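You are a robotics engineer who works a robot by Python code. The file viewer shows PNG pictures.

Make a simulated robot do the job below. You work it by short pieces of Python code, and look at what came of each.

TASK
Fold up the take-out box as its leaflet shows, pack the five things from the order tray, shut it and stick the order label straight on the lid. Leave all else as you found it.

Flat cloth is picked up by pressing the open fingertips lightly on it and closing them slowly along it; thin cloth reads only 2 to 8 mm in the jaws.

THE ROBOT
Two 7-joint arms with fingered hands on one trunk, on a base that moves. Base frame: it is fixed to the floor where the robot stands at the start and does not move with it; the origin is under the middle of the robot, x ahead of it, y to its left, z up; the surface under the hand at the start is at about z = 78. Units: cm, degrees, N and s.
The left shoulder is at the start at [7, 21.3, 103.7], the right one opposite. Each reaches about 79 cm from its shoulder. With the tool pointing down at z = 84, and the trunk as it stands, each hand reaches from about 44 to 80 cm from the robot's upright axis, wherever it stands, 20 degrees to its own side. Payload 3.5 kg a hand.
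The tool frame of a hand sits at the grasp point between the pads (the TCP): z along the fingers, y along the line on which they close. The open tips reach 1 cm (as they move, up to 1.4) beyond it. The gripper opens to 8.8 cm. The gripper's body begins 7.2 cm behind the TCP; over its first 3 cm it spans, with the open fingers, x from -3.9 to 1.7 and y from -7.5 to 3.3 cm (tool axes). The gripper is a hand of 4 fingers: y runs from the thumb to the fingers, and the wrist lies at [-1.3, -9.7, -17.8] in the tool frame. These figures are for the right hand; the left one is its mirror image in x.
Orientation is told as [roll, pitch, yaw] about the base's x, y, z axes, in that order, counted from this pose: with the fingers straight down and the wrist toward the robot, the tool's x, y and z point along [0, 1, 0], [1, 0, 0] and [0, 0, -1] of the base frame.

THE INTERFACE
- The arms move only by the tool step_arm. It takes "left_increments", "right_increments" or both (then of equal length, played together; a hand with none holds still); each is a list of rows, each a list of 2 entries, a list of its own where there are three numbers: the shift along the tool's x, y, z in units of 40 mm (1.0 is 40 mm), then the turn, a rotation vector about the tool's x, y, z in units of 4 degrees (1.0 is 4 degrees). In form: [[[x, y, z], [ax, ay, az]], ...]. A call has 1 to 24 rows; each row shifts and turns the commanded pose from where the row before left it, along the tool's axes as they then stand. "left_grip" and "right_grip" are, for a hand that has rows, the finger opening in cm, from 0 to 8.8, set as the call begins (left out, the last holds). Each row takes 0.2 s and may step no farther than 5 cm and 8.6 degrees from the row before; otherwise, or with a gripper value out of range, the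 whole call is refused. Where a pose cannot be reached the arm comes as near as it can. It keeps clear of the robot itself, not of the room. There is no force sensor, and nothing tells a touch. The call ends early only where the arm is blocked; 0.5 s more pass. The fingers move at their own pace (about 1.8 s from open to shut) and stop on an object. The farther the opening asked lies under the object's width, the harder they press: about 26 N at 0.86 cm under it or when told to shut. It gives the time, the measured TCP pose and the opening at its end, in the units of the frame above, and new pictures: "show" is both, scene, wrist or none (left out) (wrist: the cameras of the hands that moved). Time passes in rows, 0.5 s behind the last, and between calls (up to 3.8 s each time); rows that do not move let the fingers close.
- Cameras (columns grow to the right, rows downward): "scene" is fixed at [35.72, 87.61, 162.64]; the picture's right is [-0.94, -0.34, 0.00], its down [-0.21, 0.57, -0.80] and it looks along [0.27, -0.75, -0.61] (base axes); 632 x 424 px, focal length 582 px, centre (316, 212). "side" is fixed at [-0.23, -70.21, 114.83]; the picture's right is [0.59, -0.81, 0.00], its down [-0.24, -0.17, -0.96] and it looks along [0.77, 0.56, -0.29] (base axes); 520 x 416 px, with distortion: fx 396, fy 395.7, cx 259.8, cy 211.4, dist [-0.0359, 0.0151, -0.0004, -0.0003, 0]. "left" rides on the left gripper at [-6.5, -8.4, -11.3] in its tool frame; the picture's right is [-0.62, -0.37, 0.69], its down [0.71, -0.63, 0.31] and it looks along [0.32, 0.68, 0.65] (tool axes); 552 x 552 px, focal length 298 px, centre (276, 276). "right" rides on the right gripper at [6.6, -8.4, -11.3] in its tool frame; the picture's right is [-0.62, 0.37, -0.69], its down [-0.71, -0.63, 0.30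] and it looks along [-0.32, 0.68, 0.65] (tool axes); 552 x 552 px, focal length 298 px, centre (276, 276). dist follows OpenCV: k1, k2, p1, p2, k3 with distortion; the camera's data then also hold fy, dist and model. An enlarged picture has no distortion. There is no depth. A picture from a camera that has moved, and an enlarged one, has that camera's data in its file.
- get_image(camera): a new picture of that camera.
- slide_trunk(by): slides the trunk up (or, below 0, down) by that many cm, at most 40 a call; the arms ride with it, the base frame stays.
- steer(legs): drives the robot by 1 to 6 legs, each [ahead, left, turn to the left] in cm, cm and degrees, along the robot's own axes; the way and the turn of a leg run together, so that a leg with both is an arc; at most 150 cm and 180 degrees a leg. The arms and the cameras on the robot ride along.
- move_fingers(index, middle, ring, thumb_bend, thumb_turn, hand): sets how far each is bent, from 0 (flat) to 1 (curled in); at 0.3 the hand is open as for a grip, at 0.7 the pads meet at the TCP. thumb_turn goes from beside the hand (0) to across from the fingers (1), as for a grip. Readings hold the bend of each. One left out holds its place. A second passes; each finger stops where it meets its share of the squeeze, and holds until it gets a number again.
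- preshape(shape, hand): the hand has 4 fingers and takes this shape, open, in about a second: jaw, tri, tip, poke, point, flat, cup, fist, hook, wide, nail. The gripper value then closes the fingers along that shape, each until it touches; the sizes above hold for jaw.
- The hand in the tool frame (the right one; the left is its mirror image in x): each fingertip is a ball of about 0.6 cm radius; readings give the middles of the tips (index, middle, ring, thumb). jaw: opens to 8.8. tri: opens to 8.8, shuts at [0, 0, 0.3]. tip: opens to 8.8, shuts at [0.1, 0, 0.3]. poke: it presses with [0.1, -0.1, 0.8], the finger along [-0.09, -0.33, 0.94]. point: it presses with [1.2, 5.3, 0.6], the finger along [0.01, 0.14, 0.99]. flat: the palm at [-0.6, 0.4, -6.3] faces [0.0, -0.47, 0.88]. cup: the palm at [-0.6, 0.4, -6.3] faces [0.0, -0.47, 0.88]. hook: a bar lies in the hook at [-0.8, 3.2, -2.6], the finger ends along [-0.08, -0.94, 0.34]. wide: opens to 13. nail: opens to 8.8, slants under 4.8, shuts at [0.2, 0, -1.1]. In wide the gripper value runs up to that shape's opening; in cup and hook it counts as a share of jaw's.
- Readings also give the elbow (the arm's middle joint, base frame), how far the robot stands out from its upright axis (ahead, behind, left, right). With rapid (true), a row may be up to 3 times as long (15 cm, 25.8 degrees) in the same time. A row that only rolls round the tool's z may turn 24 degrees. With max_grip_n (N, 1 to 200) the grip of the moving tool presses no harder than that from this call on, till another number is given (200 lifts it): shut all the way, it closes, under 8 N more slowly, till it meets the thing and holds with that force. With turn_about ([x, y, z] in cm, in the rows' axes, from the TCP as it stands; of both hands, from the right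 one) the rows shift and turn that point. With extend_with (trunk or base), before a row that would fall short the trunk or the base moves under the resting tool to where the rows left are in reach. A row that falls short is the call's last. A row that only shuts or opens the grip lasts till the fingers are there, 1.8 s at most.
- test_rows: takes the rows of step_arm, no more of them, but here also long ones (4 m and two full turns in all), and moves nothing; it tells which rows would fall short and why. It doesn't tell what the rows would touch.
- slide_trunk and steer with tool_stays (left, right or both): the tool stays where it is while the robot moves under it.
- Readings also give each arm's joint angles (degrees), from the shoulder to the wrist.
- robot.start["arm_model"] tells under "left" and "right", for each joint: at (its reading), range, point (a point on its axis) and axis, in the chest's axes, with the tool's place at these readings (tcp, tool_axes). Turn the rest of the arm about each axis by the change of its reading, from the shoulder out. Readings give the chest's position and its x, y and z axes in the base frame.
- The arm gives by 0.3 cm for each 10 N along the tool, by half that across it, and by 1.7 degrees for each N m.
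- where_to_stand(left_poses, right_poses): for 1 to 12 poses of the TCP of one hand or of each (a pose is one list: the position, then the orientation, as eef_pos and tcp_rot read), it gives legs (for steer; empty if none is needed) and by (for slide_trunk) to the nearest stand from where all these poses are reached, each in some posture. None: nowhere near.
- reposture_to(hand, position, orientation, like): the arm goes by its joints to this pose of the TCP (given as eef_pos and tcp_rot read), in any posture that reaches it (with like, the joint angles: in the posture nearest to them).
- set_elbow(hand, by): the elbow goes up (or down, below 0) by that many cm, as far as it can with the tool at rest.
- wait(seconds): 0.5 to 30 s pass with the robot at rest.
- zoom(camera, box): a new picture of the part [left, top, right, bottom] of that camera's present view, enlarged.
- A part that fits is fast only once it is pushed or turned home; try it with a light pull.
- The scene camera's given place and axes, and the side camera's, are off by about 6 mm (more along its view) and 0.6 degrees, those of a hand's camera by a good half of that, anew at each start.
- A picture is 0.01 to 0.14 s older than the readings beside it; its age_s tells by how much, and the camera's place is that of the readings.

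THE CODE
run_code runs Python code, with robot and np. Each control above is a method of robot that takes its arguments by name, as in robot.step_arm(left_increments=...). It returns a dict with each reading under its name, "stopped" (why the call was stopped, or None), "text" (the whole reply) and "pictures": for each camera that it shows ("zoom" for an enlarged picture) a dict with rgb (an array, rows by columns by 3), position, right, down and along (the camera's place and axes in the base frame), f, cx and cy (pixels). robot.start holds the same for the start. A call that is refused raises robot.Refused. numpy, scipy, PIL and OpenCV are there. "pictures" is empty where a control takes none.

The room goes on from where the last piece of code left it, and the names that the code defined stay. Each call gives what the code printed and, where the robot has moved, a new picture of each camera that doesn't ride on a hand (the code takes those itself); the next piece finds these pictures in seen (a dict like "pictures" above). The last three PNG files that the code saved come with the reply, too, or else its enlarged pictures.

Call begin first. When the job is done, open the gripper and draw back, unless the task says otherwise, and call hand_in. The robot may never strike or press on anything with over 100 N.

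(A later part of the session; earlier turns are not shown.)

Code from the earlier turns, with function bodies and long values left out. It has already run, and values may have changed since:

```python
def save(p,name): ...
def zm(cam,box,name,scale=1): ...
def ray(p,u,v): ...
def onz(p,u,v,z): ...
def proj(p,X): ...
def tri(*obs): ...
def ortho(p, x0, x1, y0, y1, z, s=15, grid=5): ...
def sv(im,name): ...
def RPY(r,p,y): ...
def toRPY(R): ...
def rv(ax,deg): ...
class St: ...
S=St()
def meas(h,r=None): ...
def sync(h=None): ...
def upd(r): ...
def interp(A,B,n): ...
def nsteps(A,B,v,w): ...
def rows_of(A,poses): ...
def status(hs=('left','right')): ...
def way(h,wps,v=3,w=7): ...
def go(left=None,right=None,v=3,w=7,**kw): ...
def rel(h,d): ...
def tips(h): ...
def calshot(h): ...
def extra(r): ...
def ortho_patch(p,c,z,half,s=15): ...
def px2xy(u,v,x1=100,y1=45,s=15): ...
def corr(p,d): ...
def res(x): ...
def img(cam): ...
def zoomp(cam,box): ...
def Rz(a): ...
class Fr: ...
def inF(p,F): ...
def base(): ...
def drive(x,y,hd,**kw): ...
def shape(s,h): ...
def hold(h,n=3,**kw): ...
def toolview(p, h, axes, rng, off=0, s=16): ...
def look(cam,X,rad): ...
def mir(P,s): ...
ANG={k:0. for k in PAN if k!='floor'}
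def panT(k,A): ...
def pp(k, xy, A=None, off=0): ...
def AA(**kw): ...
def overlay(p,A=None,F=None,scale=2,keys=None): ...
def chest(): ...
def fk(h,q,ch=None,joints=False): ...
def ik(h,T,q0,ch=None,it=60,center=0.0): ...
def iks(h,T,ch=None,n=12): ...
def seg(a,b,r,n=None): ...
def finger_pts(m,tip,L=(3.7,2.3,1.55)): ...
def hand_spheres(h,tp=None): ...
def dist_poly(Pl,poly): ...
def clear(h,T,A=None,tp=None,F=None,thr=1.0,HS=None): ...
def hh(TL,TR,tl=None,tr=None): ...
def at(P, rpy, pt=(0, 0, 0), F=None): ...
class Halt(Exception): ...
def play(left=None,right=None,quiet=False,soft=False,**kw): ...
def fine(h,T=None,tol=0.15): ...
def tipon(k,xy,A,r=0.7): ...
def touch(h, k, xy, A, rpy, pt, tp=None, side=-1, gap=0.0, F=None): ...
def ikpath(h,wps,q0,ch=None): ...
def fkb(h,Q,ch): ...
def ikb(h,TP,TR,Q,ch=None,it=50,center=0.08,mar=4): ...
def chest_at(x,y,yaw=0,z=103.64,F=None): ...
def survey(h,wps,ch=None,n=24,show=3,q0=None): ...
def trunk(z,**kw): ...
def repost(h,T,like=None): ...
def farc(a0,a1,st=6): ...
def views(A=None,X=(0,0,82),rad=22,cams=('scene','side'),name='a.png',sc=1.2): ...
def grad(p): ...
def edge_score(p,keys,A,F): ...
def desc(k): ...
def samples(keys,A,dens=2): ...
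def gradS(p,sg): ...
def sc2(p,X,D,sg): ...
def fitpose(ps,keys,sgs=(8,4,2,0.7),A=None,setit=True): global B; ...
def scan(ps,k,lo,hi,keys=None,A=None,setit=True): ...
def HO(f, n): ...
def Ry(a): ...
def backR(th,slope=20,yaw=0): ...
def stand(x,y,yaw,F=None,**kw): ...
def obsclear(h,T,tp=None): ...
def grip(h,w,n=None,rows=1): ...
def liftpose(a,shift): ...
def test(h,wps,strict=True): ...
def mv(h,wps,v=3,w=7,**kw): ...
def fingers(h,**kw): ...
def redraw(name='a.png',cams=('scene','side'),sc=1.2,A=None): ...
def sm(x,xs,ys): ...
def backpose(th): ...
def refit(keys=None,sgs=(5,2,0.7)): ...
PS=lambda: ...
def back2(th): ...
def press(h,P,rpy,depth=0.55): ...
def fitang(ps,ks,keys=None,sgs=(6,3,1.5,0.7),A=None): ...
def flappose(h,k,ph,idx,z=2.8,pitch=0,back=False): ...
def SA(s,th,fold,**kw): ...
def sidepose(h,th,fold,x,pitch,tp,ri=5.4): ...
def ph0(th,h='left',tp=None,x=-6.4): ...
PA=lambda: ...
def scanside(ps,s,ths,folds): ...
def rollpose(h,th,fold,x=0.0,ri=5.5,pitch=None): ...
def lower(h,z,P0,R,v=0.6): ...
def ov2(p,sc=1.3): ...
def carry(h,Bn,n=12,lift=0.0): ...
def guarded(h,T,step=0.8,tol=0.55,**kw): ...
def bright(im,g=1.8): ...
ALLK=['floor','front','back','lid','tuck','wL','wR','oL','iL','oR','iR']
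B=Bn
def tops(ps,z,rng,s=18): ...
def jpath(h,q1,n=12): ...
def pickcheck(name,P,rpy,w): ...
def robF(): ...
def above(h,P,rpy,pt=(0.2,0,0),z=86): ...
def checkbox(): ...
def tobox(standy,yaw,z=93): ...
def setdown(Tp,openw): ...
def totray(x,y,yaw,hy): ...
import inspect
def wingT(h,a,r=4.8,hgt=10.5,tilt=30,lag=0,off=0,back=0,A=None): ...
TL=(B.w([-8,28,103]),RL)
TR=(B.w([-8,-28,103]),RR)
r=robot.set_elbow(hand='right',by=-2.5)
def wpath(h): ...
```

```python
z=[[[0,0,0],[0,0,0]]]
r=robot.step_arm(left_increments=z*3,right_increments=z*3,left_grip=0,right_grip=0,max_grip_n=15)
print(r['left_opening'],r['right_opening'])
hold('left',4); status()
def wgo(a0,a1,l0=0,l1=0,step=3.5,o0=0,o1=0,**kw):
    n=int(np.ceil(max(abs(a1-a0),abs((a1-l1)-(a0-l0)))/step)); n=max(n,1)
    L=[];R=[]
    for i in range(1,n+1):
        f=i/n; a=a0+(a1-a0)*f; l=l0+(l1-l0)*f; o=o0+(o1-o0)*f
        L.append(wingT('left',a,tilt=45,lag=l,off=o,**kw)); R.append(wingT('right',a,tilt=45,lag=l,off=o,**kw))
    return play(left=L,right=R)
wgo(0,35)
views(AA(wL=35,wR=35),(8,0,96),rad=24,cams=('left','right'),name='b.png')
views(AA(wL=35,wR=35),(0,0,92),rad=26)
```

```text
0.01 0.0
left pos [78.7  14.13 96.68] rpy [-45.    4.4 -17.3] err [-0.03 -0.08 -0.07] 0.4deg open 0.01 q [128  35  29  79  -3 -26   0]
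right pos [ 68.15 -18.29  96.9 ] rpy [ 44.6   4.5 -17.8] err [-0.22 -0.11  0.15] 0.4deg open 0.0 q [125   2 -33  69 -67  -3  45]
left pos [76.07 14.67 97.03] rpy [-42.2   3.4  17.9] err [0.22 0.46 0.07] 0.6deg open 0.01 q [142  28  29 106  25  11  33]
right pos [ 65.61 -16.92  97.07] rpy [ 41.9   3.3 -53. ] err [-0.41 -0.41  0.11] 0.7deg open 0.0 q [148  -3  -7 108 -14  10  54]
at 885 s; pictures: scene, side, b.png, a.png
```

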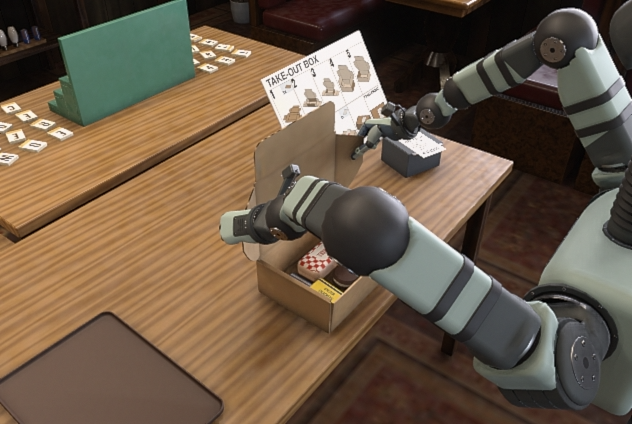

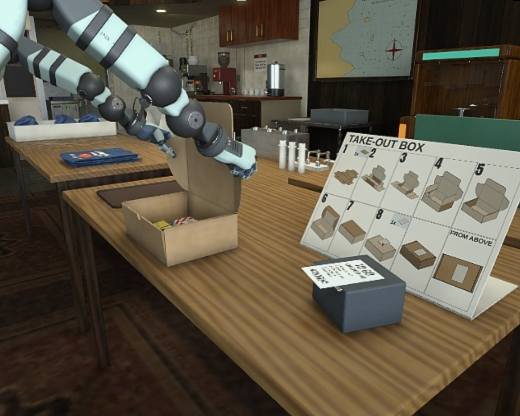

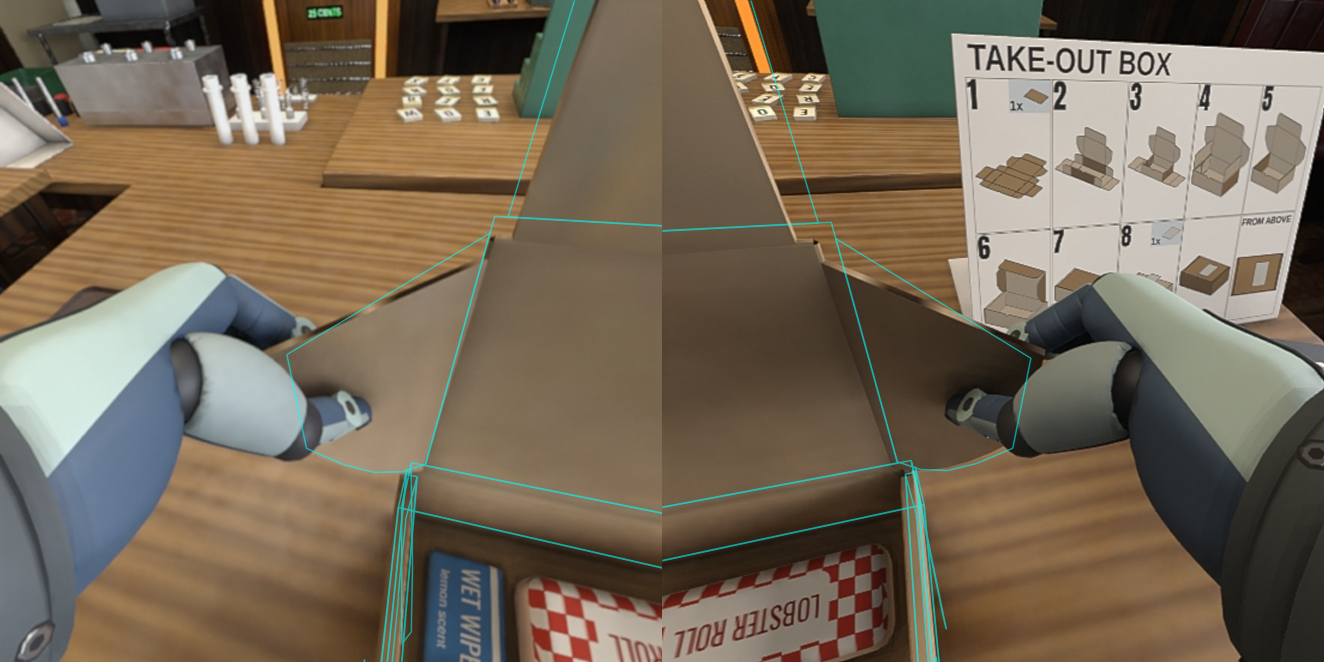

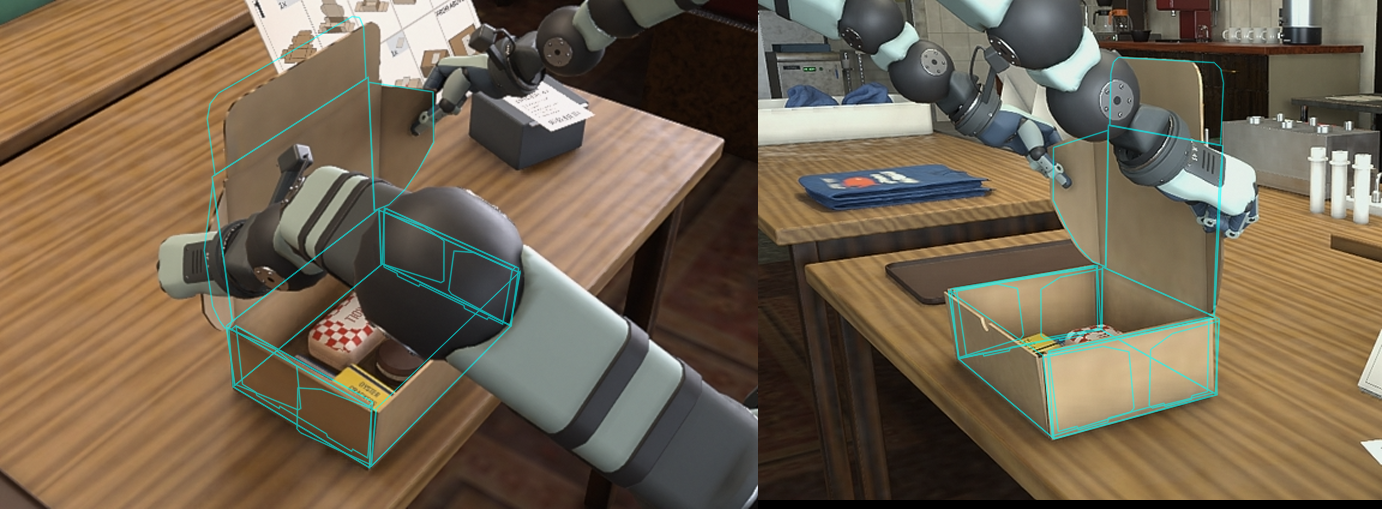

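```python
wgo(35,70)
hold('left',3); status()
A=AA(wL=68,wR=68)
views(A,(8,0,96),rad=24,cams=('left','right'),name='b.png')
views(A,(0,0,92),rad=26)
```

```text
left pos [73.58 12.51 97.17] rpy [-40.8   1.3  52.6] err [ 0.09 -0.06  0.07] 0.4deg open 0.01 q [140   2  39 102  62   5  83]
right pos [ 64.74 -14.1   97.1 ] rpy [ 40.5   1.  -87.5] err [-0.31 -0.3   0.  ] 0.7deg open 0.0 q [150 -16  17 107  34  -3  95]
left pos [73.59 12.52 97.15] rpy [-40.8   1.3  52.6] err [ 0.1  -0.05  0.05] 0.4deg open 0.01 q [140   2  39 102  62   5  83]
right pos [ 64.76 -14.08  97.11] rpy [ 40.5   0.9 -87.5] err [-0.29 -0.28  0.01] 0.8deg open 0.0 q [150 -16  17 107  34  -3  95]
at 889 s; pictures: scene, side, b.png, a.png
```

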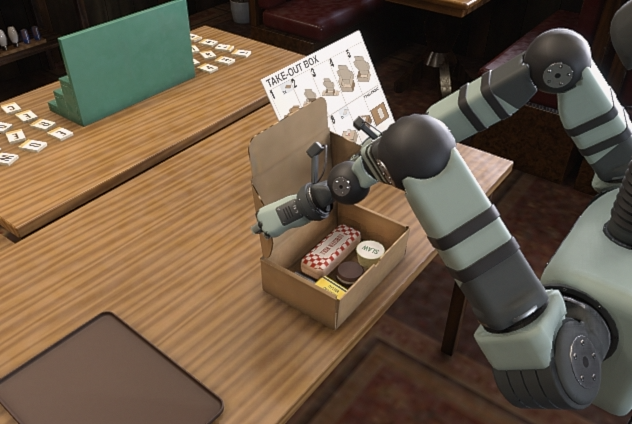

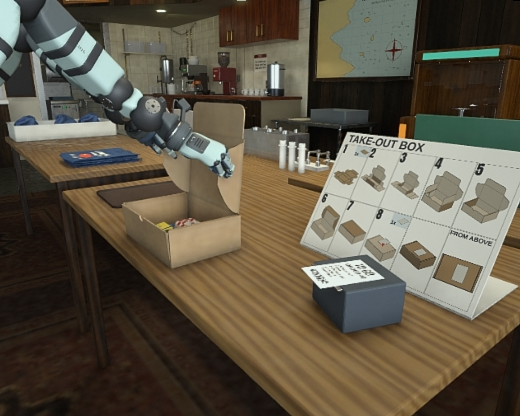

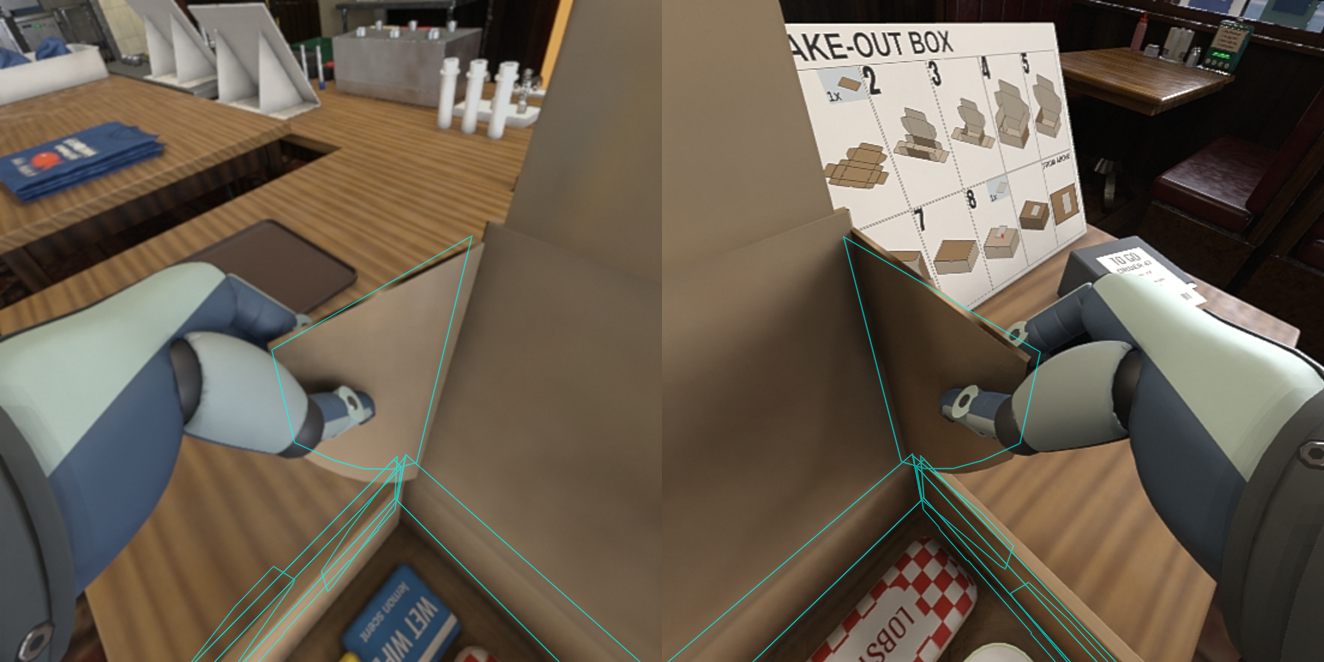

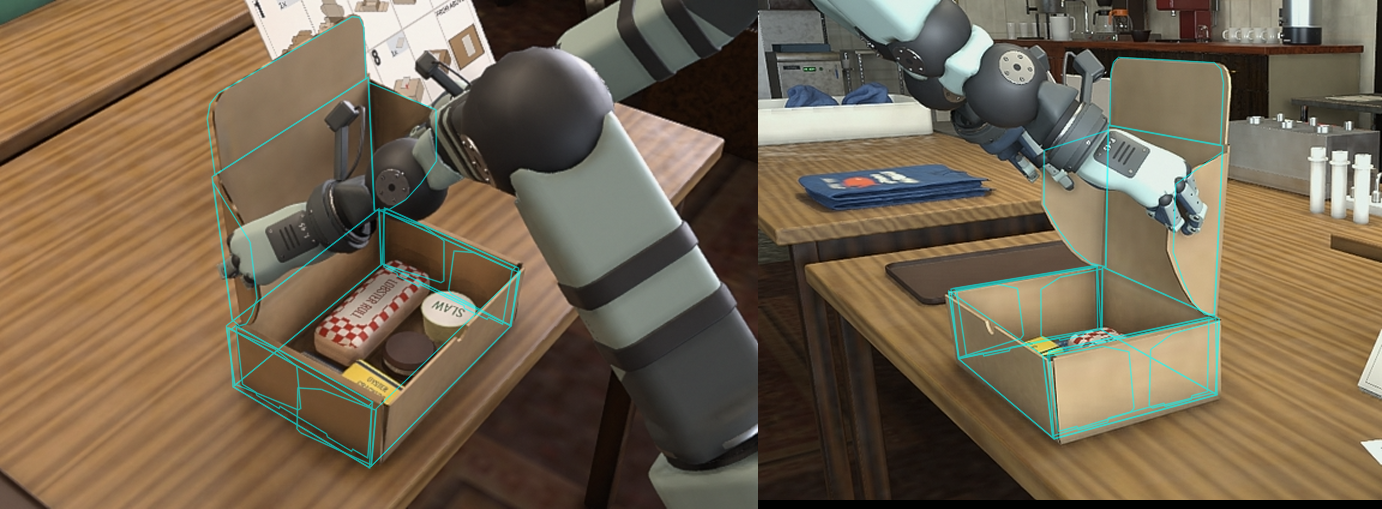

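```python
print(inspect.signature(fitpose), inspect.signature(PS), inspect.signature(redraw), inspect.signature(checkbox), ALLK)
print(B.__dict__)
B0=Fr(63.62,1.19,-17.7)
ANG['wL']=66; ANG['wR']=66
ps=PS(); print(len(ps))
print(fitpose(ps,ALLK,(8,4,2,1)))
print(fitang(ps,['lid','wL','wR'],keys=['lid','wL','wR','tuck']))
print(fitpose(ps,ALLK,(2,1)))
print(B.__dict__,ANG)
redraw()
```

```text
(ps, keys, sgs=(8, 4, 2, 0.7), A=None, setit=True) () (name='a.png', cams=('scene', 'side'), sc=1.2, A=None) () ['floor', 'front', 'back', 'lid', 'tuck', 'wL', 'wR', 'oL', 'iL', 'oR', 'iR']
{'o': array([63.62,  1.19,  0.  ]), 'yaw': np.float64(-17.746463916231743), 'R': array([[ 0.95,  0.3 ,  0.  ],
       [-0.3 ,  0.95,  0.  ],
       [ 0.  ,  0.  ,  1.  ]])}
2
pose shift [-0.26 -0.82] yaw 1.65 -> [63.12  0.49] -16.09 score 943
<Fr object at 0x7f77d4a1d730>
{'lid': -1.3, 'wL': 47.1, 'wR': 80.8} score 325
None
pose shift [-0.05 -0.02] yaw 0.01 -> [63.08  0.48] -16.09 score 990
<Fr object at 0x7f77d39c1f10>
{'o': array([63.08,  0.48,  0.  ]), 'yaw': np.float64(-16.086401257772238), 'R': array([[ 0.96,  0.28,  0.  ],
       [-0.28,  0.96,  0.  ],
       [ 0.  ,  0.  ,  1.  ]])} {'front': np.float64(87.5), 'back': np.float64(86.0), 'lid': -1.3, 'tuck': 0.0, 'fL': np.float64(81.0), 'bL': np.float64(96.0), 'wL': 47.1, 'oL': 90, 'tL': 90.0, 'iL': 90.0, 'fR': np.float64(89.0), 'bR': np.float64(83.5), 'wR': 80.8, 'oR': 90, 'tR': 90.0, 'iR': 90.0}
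at 889 s; pictures: a.png
```

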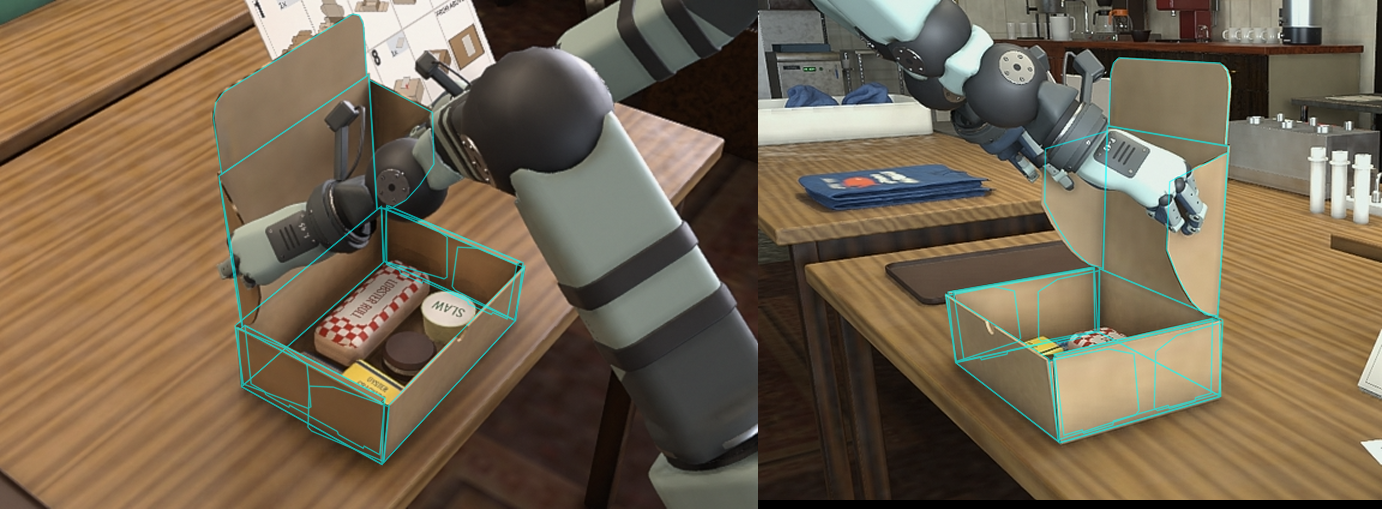

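```python
print(S.r['left_bend'],S.r['right_bend'],S.r['left_fingertips'],S.r['right_fingertips'])
fingers('left',thumb_bend=0.35); fingers('right',thumb_bend=0.35)
print(S.r['left_bend'],S.r['right_bend'],S.r['left_fingertips'],S.r['right_fingertips'])
def wingang(h):
    s=1 if h=='left' else -1
    out=[]
    for tpw in tips(h)[:2]:
        P=B.l(tpw); O=pp('lid',(17.2,s*12.2)); u=pp('lid',(18.2,s*12.2))-O; nin=pp('lid',(17.2,s*12.2),None,1)-O
        d=P-O; hgt=d@u; a=d@nin; b=s*d[1]; rr=np.hypot(a,b)
        out.append((round(np.degrees(np.arctan2(a,b)+np.arcsin(0.68/rr)),1),round(np.sqrt(rr**2-.68**2),1),round(hgt,1)))
    return out
def refit(ks=('lid',),keys=('lid','tuck'),fitk=('floor','front','back','oL','iL','oR','iR'),rad=26,X=(0,0,92)):
    views(False,X,rad)
    ps=PS(); fitpose(ps,list(fitk),(5,2.5,1.2))
    if ks: fitang(ps,list(ks),keys=list(keys))
refit(); print(wingang('left'),wingang('right'))
ANG['wL']=max(x[0] for x in wingang('left')); ANG['wR']=max(x[0] for x in wingang('right'))
redraw(); views(None,(8,0,96),rad=24,cams=('left','right'),name='b.png')
```

```text
[0.7, 0.71, 1.0, 0.68, 1.0] [0.7, 0.72, 1.0, 0.69, 0.99] [[-0.86, 0.23, 0.28], [0.84, 0.34, 0.28], [2.16, -0.41, -5.44], [0.03, -0.78, 0.2]] [[0.75, 0.27, 0.28], [-0.69, 0.09, 0.15], [-2.03, -0.44, -5.43], [0.36, -0.81, 0.29]]
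left [0.67, 0.7, 1.0, 0.33, 1.0] [[-0.84, 0.36, 0.35], [0.74, 0.46, 0.35], [2.16, -0.41, -5.44], [0.56, -4.34, 0.29]]
right [0.68, 0.71, 1.0, 0.35, 0.99] [[0.91, 0.25, 0.33], [-0.58, 0.17, 0.21], [-2.03, -0.44, -5.43], [-0.09, -4.51, 0.19]]
[0.67, 0.7, 1.0, 0.33, 1.0] [0.68, 0.71, 1.0, 0.35, 0.99] [[-0.9, 0.28, 0.49], [0.74, 0.46, 0.35], [2.16, -0.41, -5.44], [0.56, -4.34, 0.29]] [[0.91, 0.25, 0.33], [-0.58, 0.17, 0.21], [-2.03, -0.44, -5.43], [-0.09, -4.51, 0.19]]
pose shift [-0.01 -0.03] yaw -0.08 -> [63.06  0.46] -16.17 score 659
{'lid': -1.6} score 193
[(np.float64(66.2), np.float64(3.6), np.float64(11.0)), (np.float64(64.5), np.float64(4.8), np.float64(9.9))] [(np.float64(84.9), np.float64(4.0), np.float64(10.7)), (np.float64(82.7), np.float64(5.2), np.float64(9.7))]
at 892 s; pictures: scene, side, a.png, b.png
```

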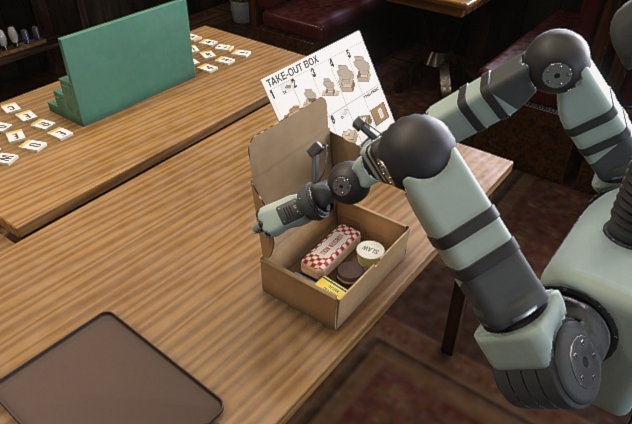

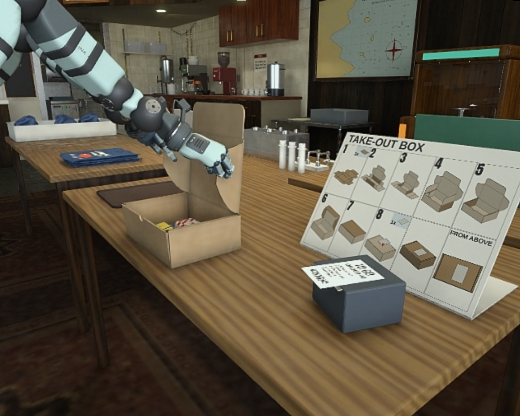

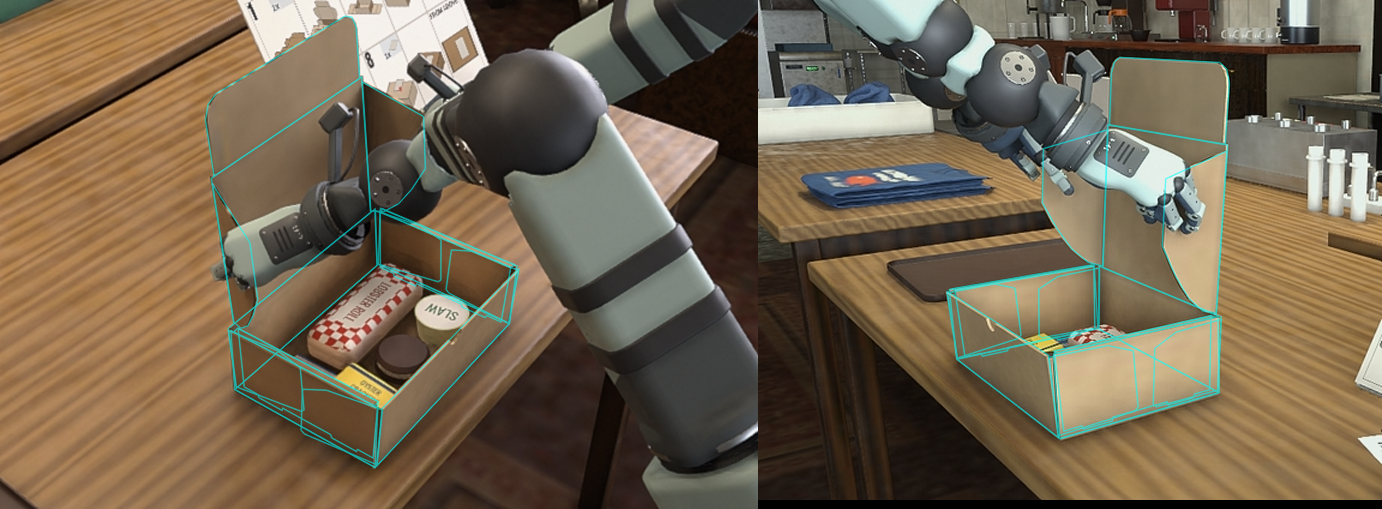

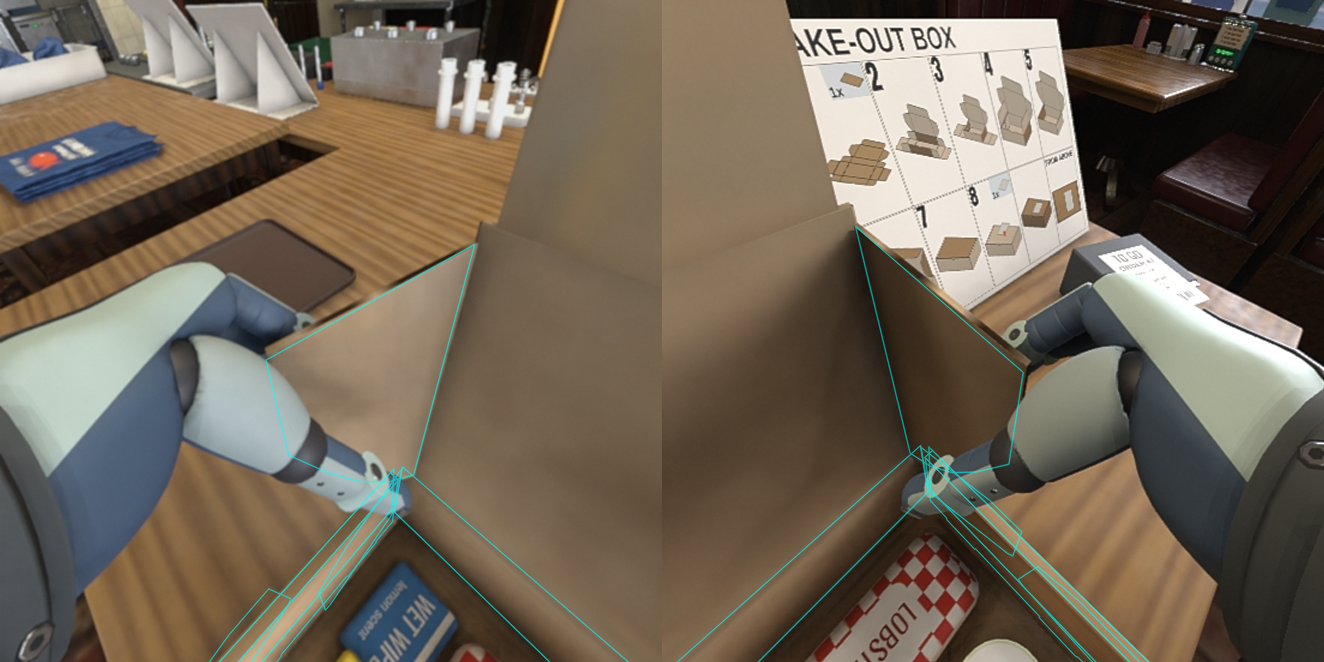

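```python
IT={'left':np.array([-0.87,0.35,0.4]),'right':np.array([0.89,0.27,0.33])}
def wingF(h,a,r,hgt,ah,lid=-1.0,tilt=45):
    s=1 if h=='left' else -1; k='wL' if s>0 else 'wR'
    A=AA(lid=lid); R=wingT(h,ah,tilt=tilt,A=A)[1]
    A[k]=a; P=B.w(pp(k,(17.2+hgt,s*(12.2+r)),A,-0.68))
    return (P-R@IT[h],R)
def wmove(l0,l1,r0,r1,step=3.0,**kw):
    l0,l1,r0,r1=[np.array(x,float) for x in (l0,l1,r0,r1)]
    n=int(np.ceil(max(np.abs((l1-l0)*[1,8,8,1]).max(),np.abs((r1-r0)*[1,8,8,1]).max())/step)); n=max(n,1)
    L=[wingF('left',*(l0+(l1-l0)*i/n),**kw) for i in range(1,n+1)]
    R=[wingF('right',*(r0+(r1-r0)*i/n),**kw) for i in range(1,n+1)]
    return play(left=L,right=R)
print(wingF('left',66,3.6,11,68.4)[0]-S.cmd['left'][0], wingF('right',85,4.0,10.7,71.6)[0]-S.cmd['right'][0])
wmove((66,3.6,11,68.4),(24,3.7,11,45),(85,4.0,10.7,71.6),(36,4.0,10.7,50))
wmove((24,3.7,11,45),(27,5.6,10.5,45),(36,4.0,10.7,50),(39,5.6,10.5,50))
refit(); print(wingang('left'),wingang('right'))
ps=PS(); scan(ps,'wL',15,70,['wL']); scan(ps,'wR',25,80,['wR'])
redraw(); views(None,(8,0,96),rad=24,cams=('left','right'),name='b.png')
```

```text
[-0.12 -0.22  0.16] [-0.2  -0.05 -0.13]
left pos [75.91 13.43 97.32] rpy [-41.3   3.5  29.3] err [-0.11 -0.18  0.26] 0.4deg open 3.35 q [141  19  33 105  37  13  51]
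right pos [ 65.96 -17.45  96.73] rpy [ 40.8   3.2 -66.1] err [-0.17 -0.17 -0.04] 0.4deg open 3.43 q [148   5  12 108  18  10  62]
left pos [75.41 15.32 96.75] rpy [-41.3   3.4  29.4] err [-0.02 -0.17  0.1 ] 0.5deg open 3.35 q [143  22  31 109  36  15  49]
right pos [ 64.49 -18.18  96.59] rpy [ 40.8   3.2 -66.1] err [-0.16 -0.13 -0.09] 0.4deg open 3.42 q [150   6  11 111  17  11  60]
pose shift [ 0.   -0.07] yaw -0.23 -> [63.04  0.39] -16.40 score 589
{'lid': 0.2} score 140
[(np.float64(27.5), np.float64(5.4), np.float64(10.6)), (np.float64(29.9), np.float64(6.5), np.float64(9.6))] [(np.float64(37.3), np.float64(5.5), np.float64(10.5)), (np.float64(40.2), np.float64(6.6), np.float64(9.5))]
wL = 46.0 score 59 (next 52 at 52.5, median 38)
wR = 55.0 score 51 (next 37 at 60.5, median 28)
at 899 s; pictures: scene, side, a.png, b.png
```

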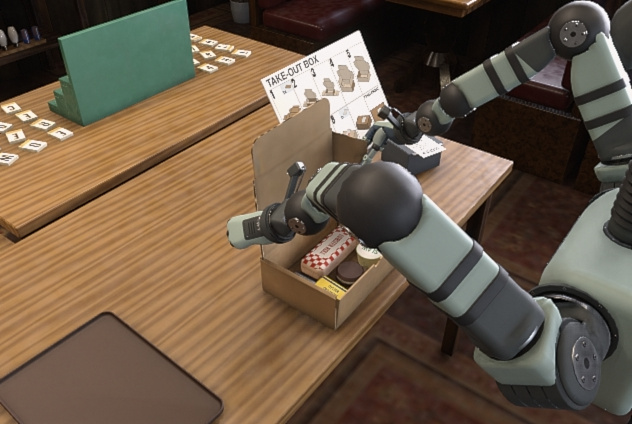

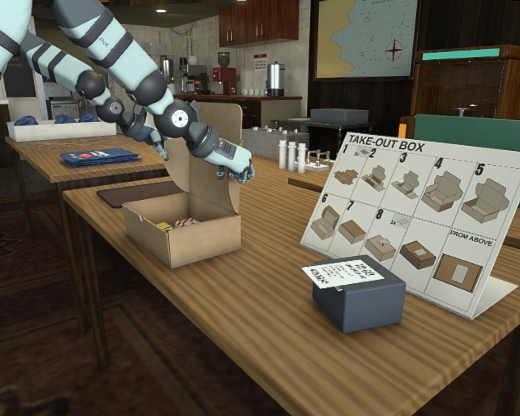

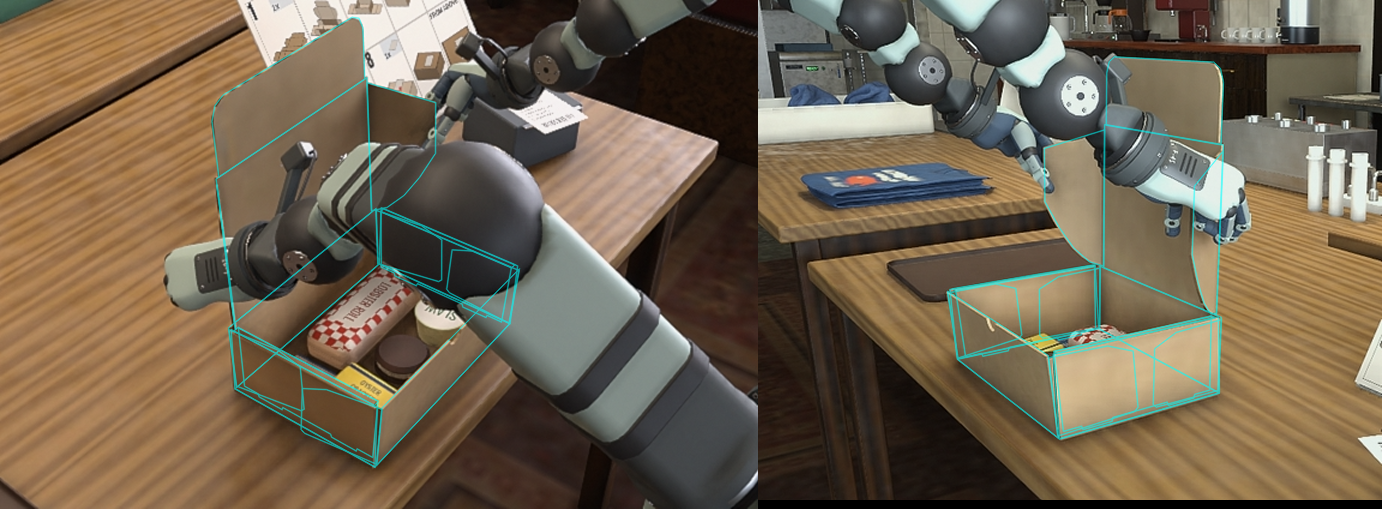

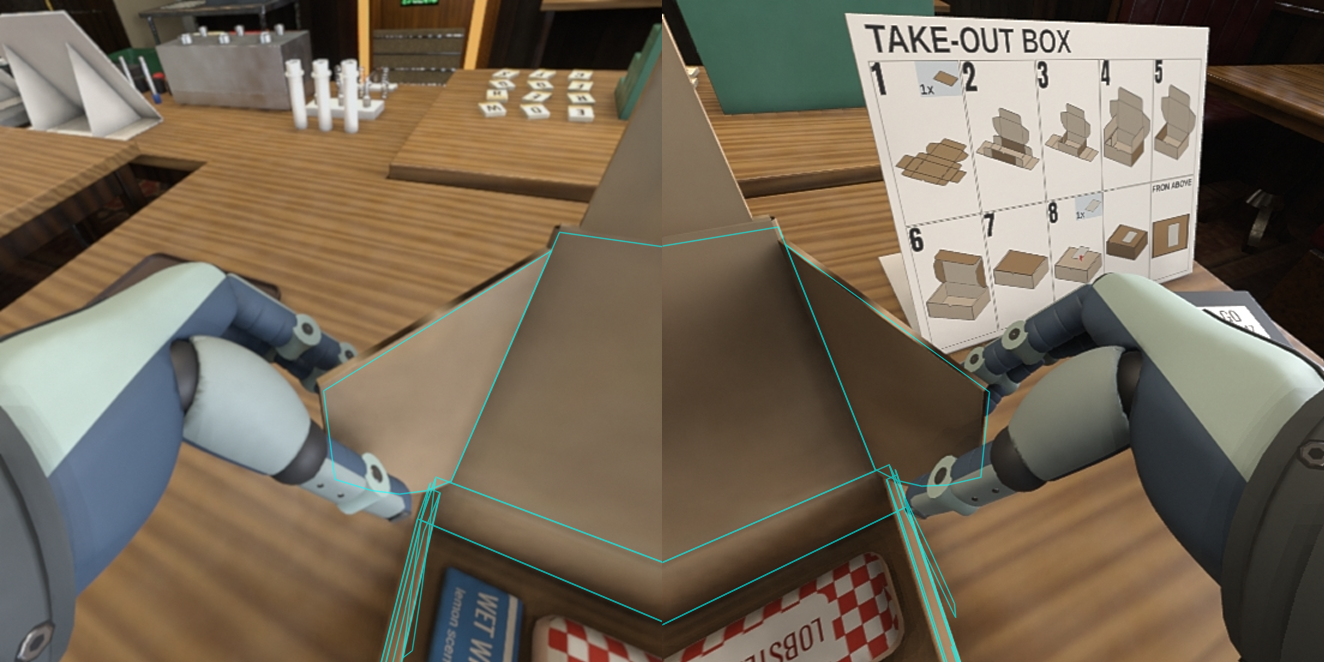

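```python
wmove((27,5.6,10.5,45),(42,5.6,10.5,47),(39,5.6,10.5,50),(52,5.6,10.5,50),lid=0)
wmove((42,5.6,10.5,47),(92,5.6,10.5,62),(52,5.6,10.5,50),(92,5.6,10.5,62),lid=0)
def wcheck(show=True):
    refit(); l,r=wingang('left'),wingang('right'); print(np.array(l).tolist(),np.array(r).tolist())
    ANG['wL']=max(x[0] for x in l); ANG['wR']=max(x[0] for x in r)
    if show: redraw(); views(None,(8,0,96),rad=24,cams=('left','right'),name='b.png')
wcheck()
print(hh(wingF('left',123,5.6,10.5,60),wingF('right',123,5.6,10.5,60)),hh(wingF('left',123,5.6,10.5,52),wingF('right',123,5.6,10.5,52)))
```

```text
left pos [73.87 14.85 96.73] rpy [-42.    2.8  30.9] err [ 0.03 -0.26  0.02] 0.3deg open 3.35 q [144  21  32 113  39  17  55]
right pos [ 63.65 -17.12  96.56] rpy [ 41.5   2.5 -66.1] err [-0.   -0.09 -0.14] 0.6deg open 3.42 q [151   6  12 114  18  14  62]
left pos [70.25 11.45 97.09] rpy [-41.6   2.1  46. ] err [-0.02 -0.15  0.21] 0.4deg open 3.87 q [143   4  41 111  59   9  85]
right pos [ 63.01 -13.17  96.67] rpy [ 41.3   1.7 -78.2] err [-0.08 -0.15 -0.14] 0.4deg open 3.59 q [152  -7  21 115  34   8  87]
pose shift [-0.04 -0.11] yaw 0.10 -> [62.97  0.29] -16.30 score 632
{'lid': 1.1} score 190
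[[91.4, 4.9, 11.0], [87.9, 6.4, 9.8]] [[89.7, 5.3, 10.4], [87.3, 6.5, 9.5]]
3.8 6.3
at 904 s; pictures: scene, side, a.png, b.png
```

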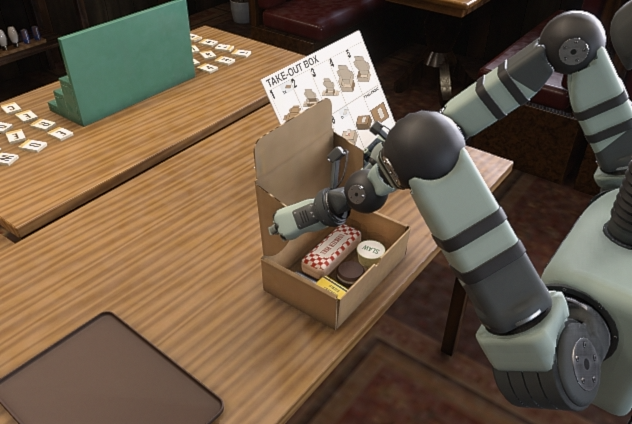

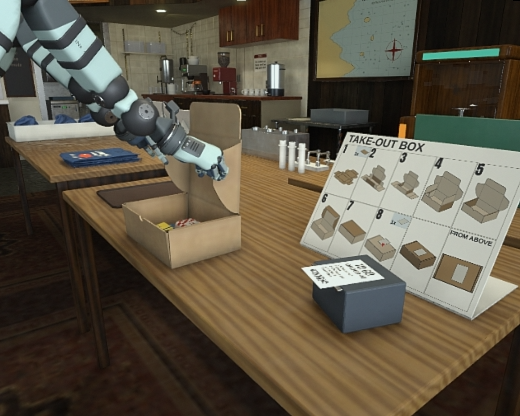

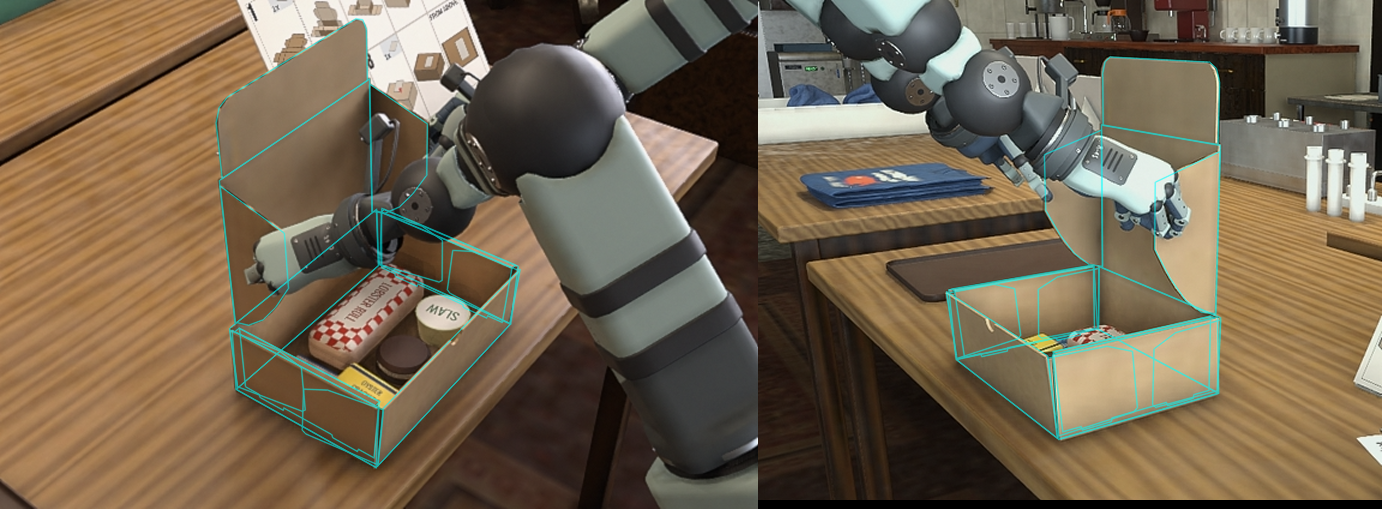

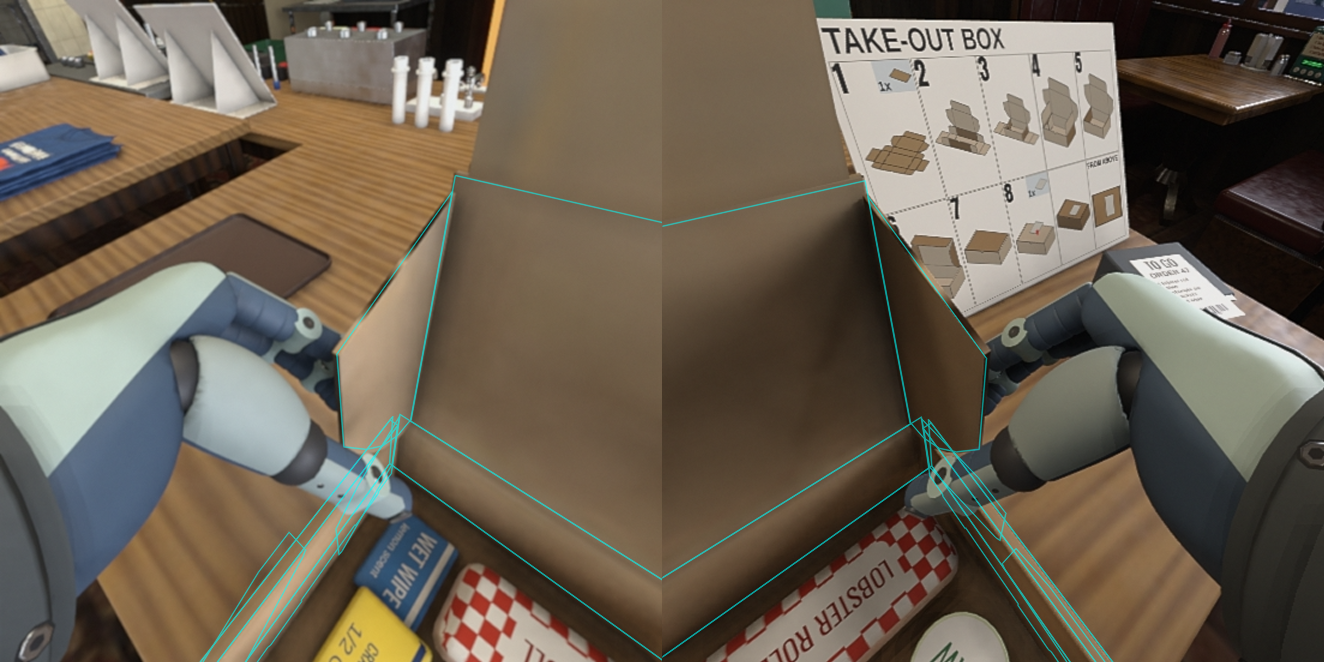

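```python
wmove((92,5.6,10.5,62),(120,5.6,10.5,56),(92,5.6,10.5,62),(121,5.6,10.5,56),lid=0)
wcheck()
```

```text
left pos [69.87  8.78 97.14] rpy [-41.6   2.2  40.1] err [-0.01 -0.12  0.29] 0.3deg open 4.47 q [142   3  42 110  55  11  80]
right pos [ 64.17 -10.86  96.73] rpy [ 41.4   2.  -72.3] err [-0.1  -0.19 -0.05] 0.4deg open 4.06 q [151  -7  22 114  30   9  82]
pose shift [-0.    0.03] yaw 0.05 -> [62.98  0.32] -16.26 score 647
{'lid': -1.4} score 192
[[120.6, 4.9, 11.0], [111.3, 6.6, 9.6]] [[116.2, 5.1, 10.4], [109.2, 6.6, 9.3]]
at 906 s; pictures: scene, side, a.png, b.png
```

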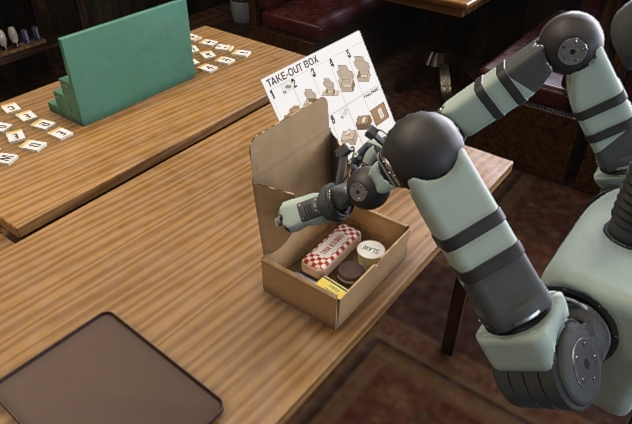

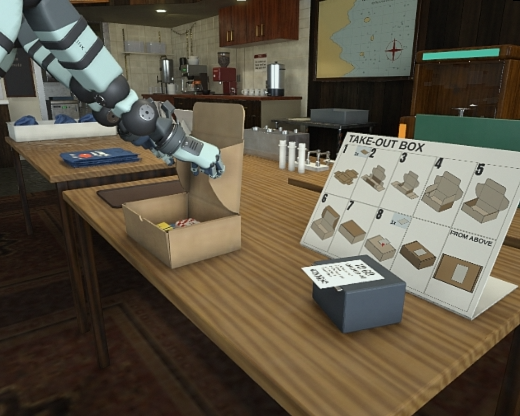

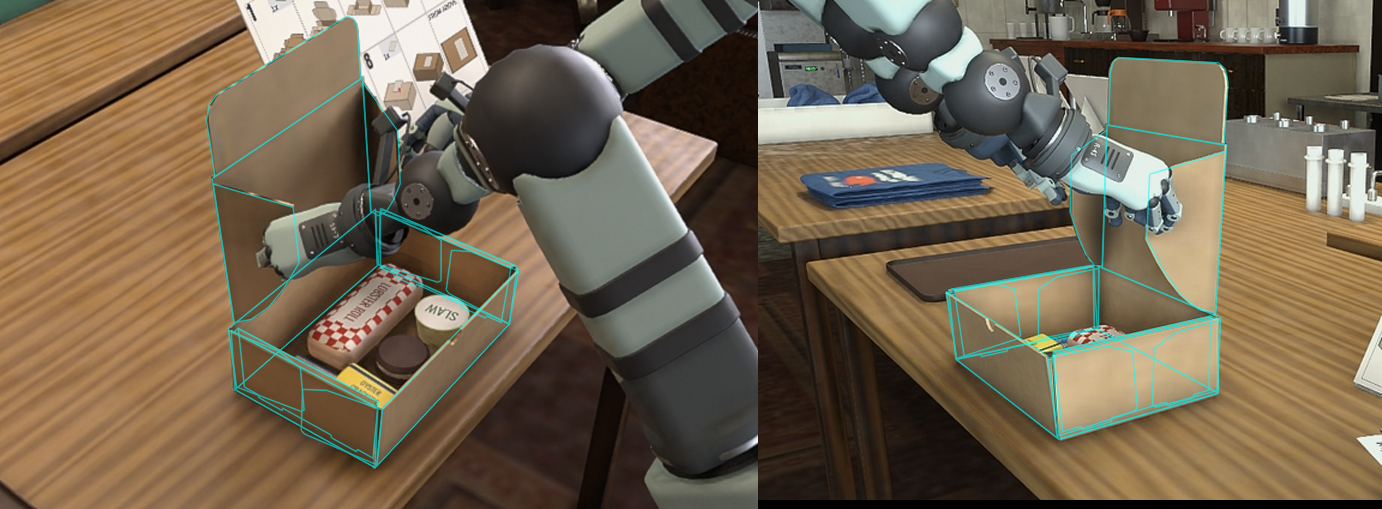

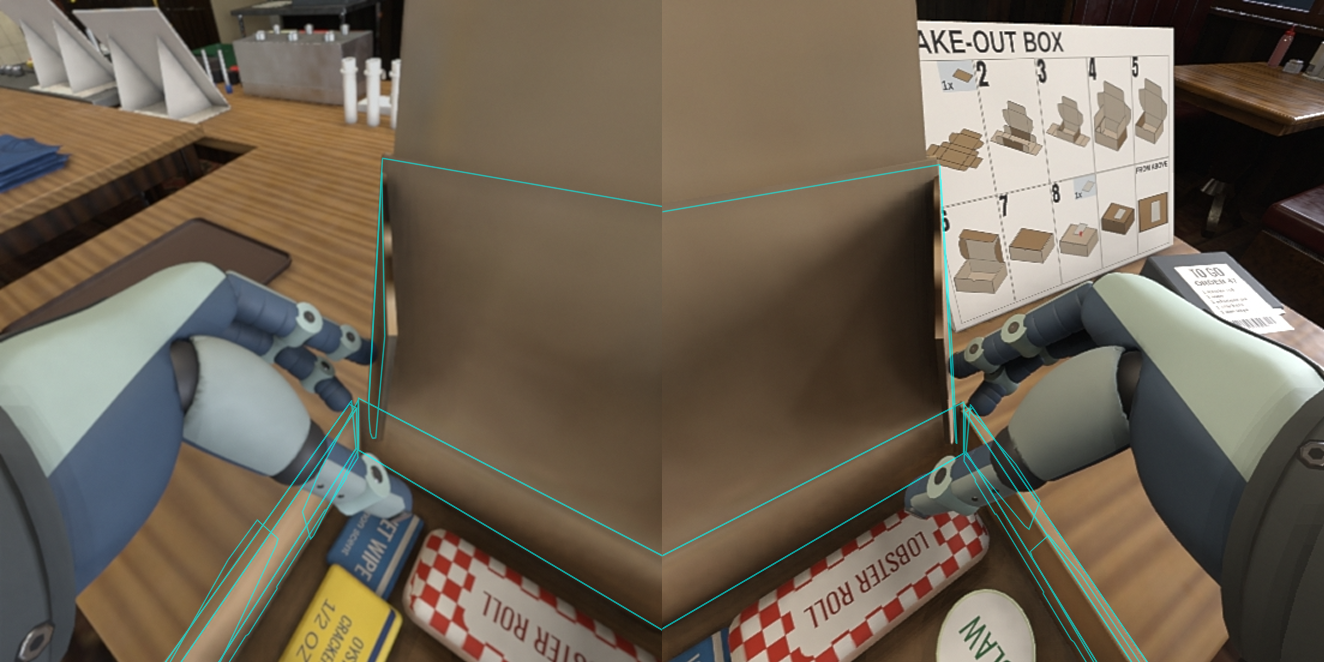

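```python
wmove((120,5.6,10.5,56),(64,5.6,10.5,62),(121,5.6,10.5,56),(64,5.6,10.5,62),lid=0,step=4)
hold('left',5)
def wrest(lo=65,hi=105):
    refit(); ps=PS()+[img('left'),img('right')]
    scan(ps,'wL',lo,hi,['wL']); scan(ps,'wR',lo,hi,['wR'])
    redraw(); views(None,(8,0,96),rad=24,cams=('left','right'),name='b.png')
wrest()
```

```text
left pos [71.73 13.65 96.87] rpy [-41.4   2.   45.8] err [-0.02 -0.13  0.05] 0.1deg open 3.77 q [143   7  38 112  56  11  81]
right pos [ 63.33 -15.83  96.72] rpy [ 41.    1.9 -77.9] err [ 0.14 -0.01 -0.03] 0.6deg open 4.12 q [151  -3  17 114  31  10  82]
pose shift [0.02 0.01] yaw 0.10 -> [63.    0.33] -16.16 score 649
{'lid': -0.6} score 187
wL = 83.5 score 95 (next 82 at 101.5, median 73)
wR = 79.0 score 96 (next 77 at 73.5, median 67)
at 911 s; pictures: scene, side, a.png, b.png
```

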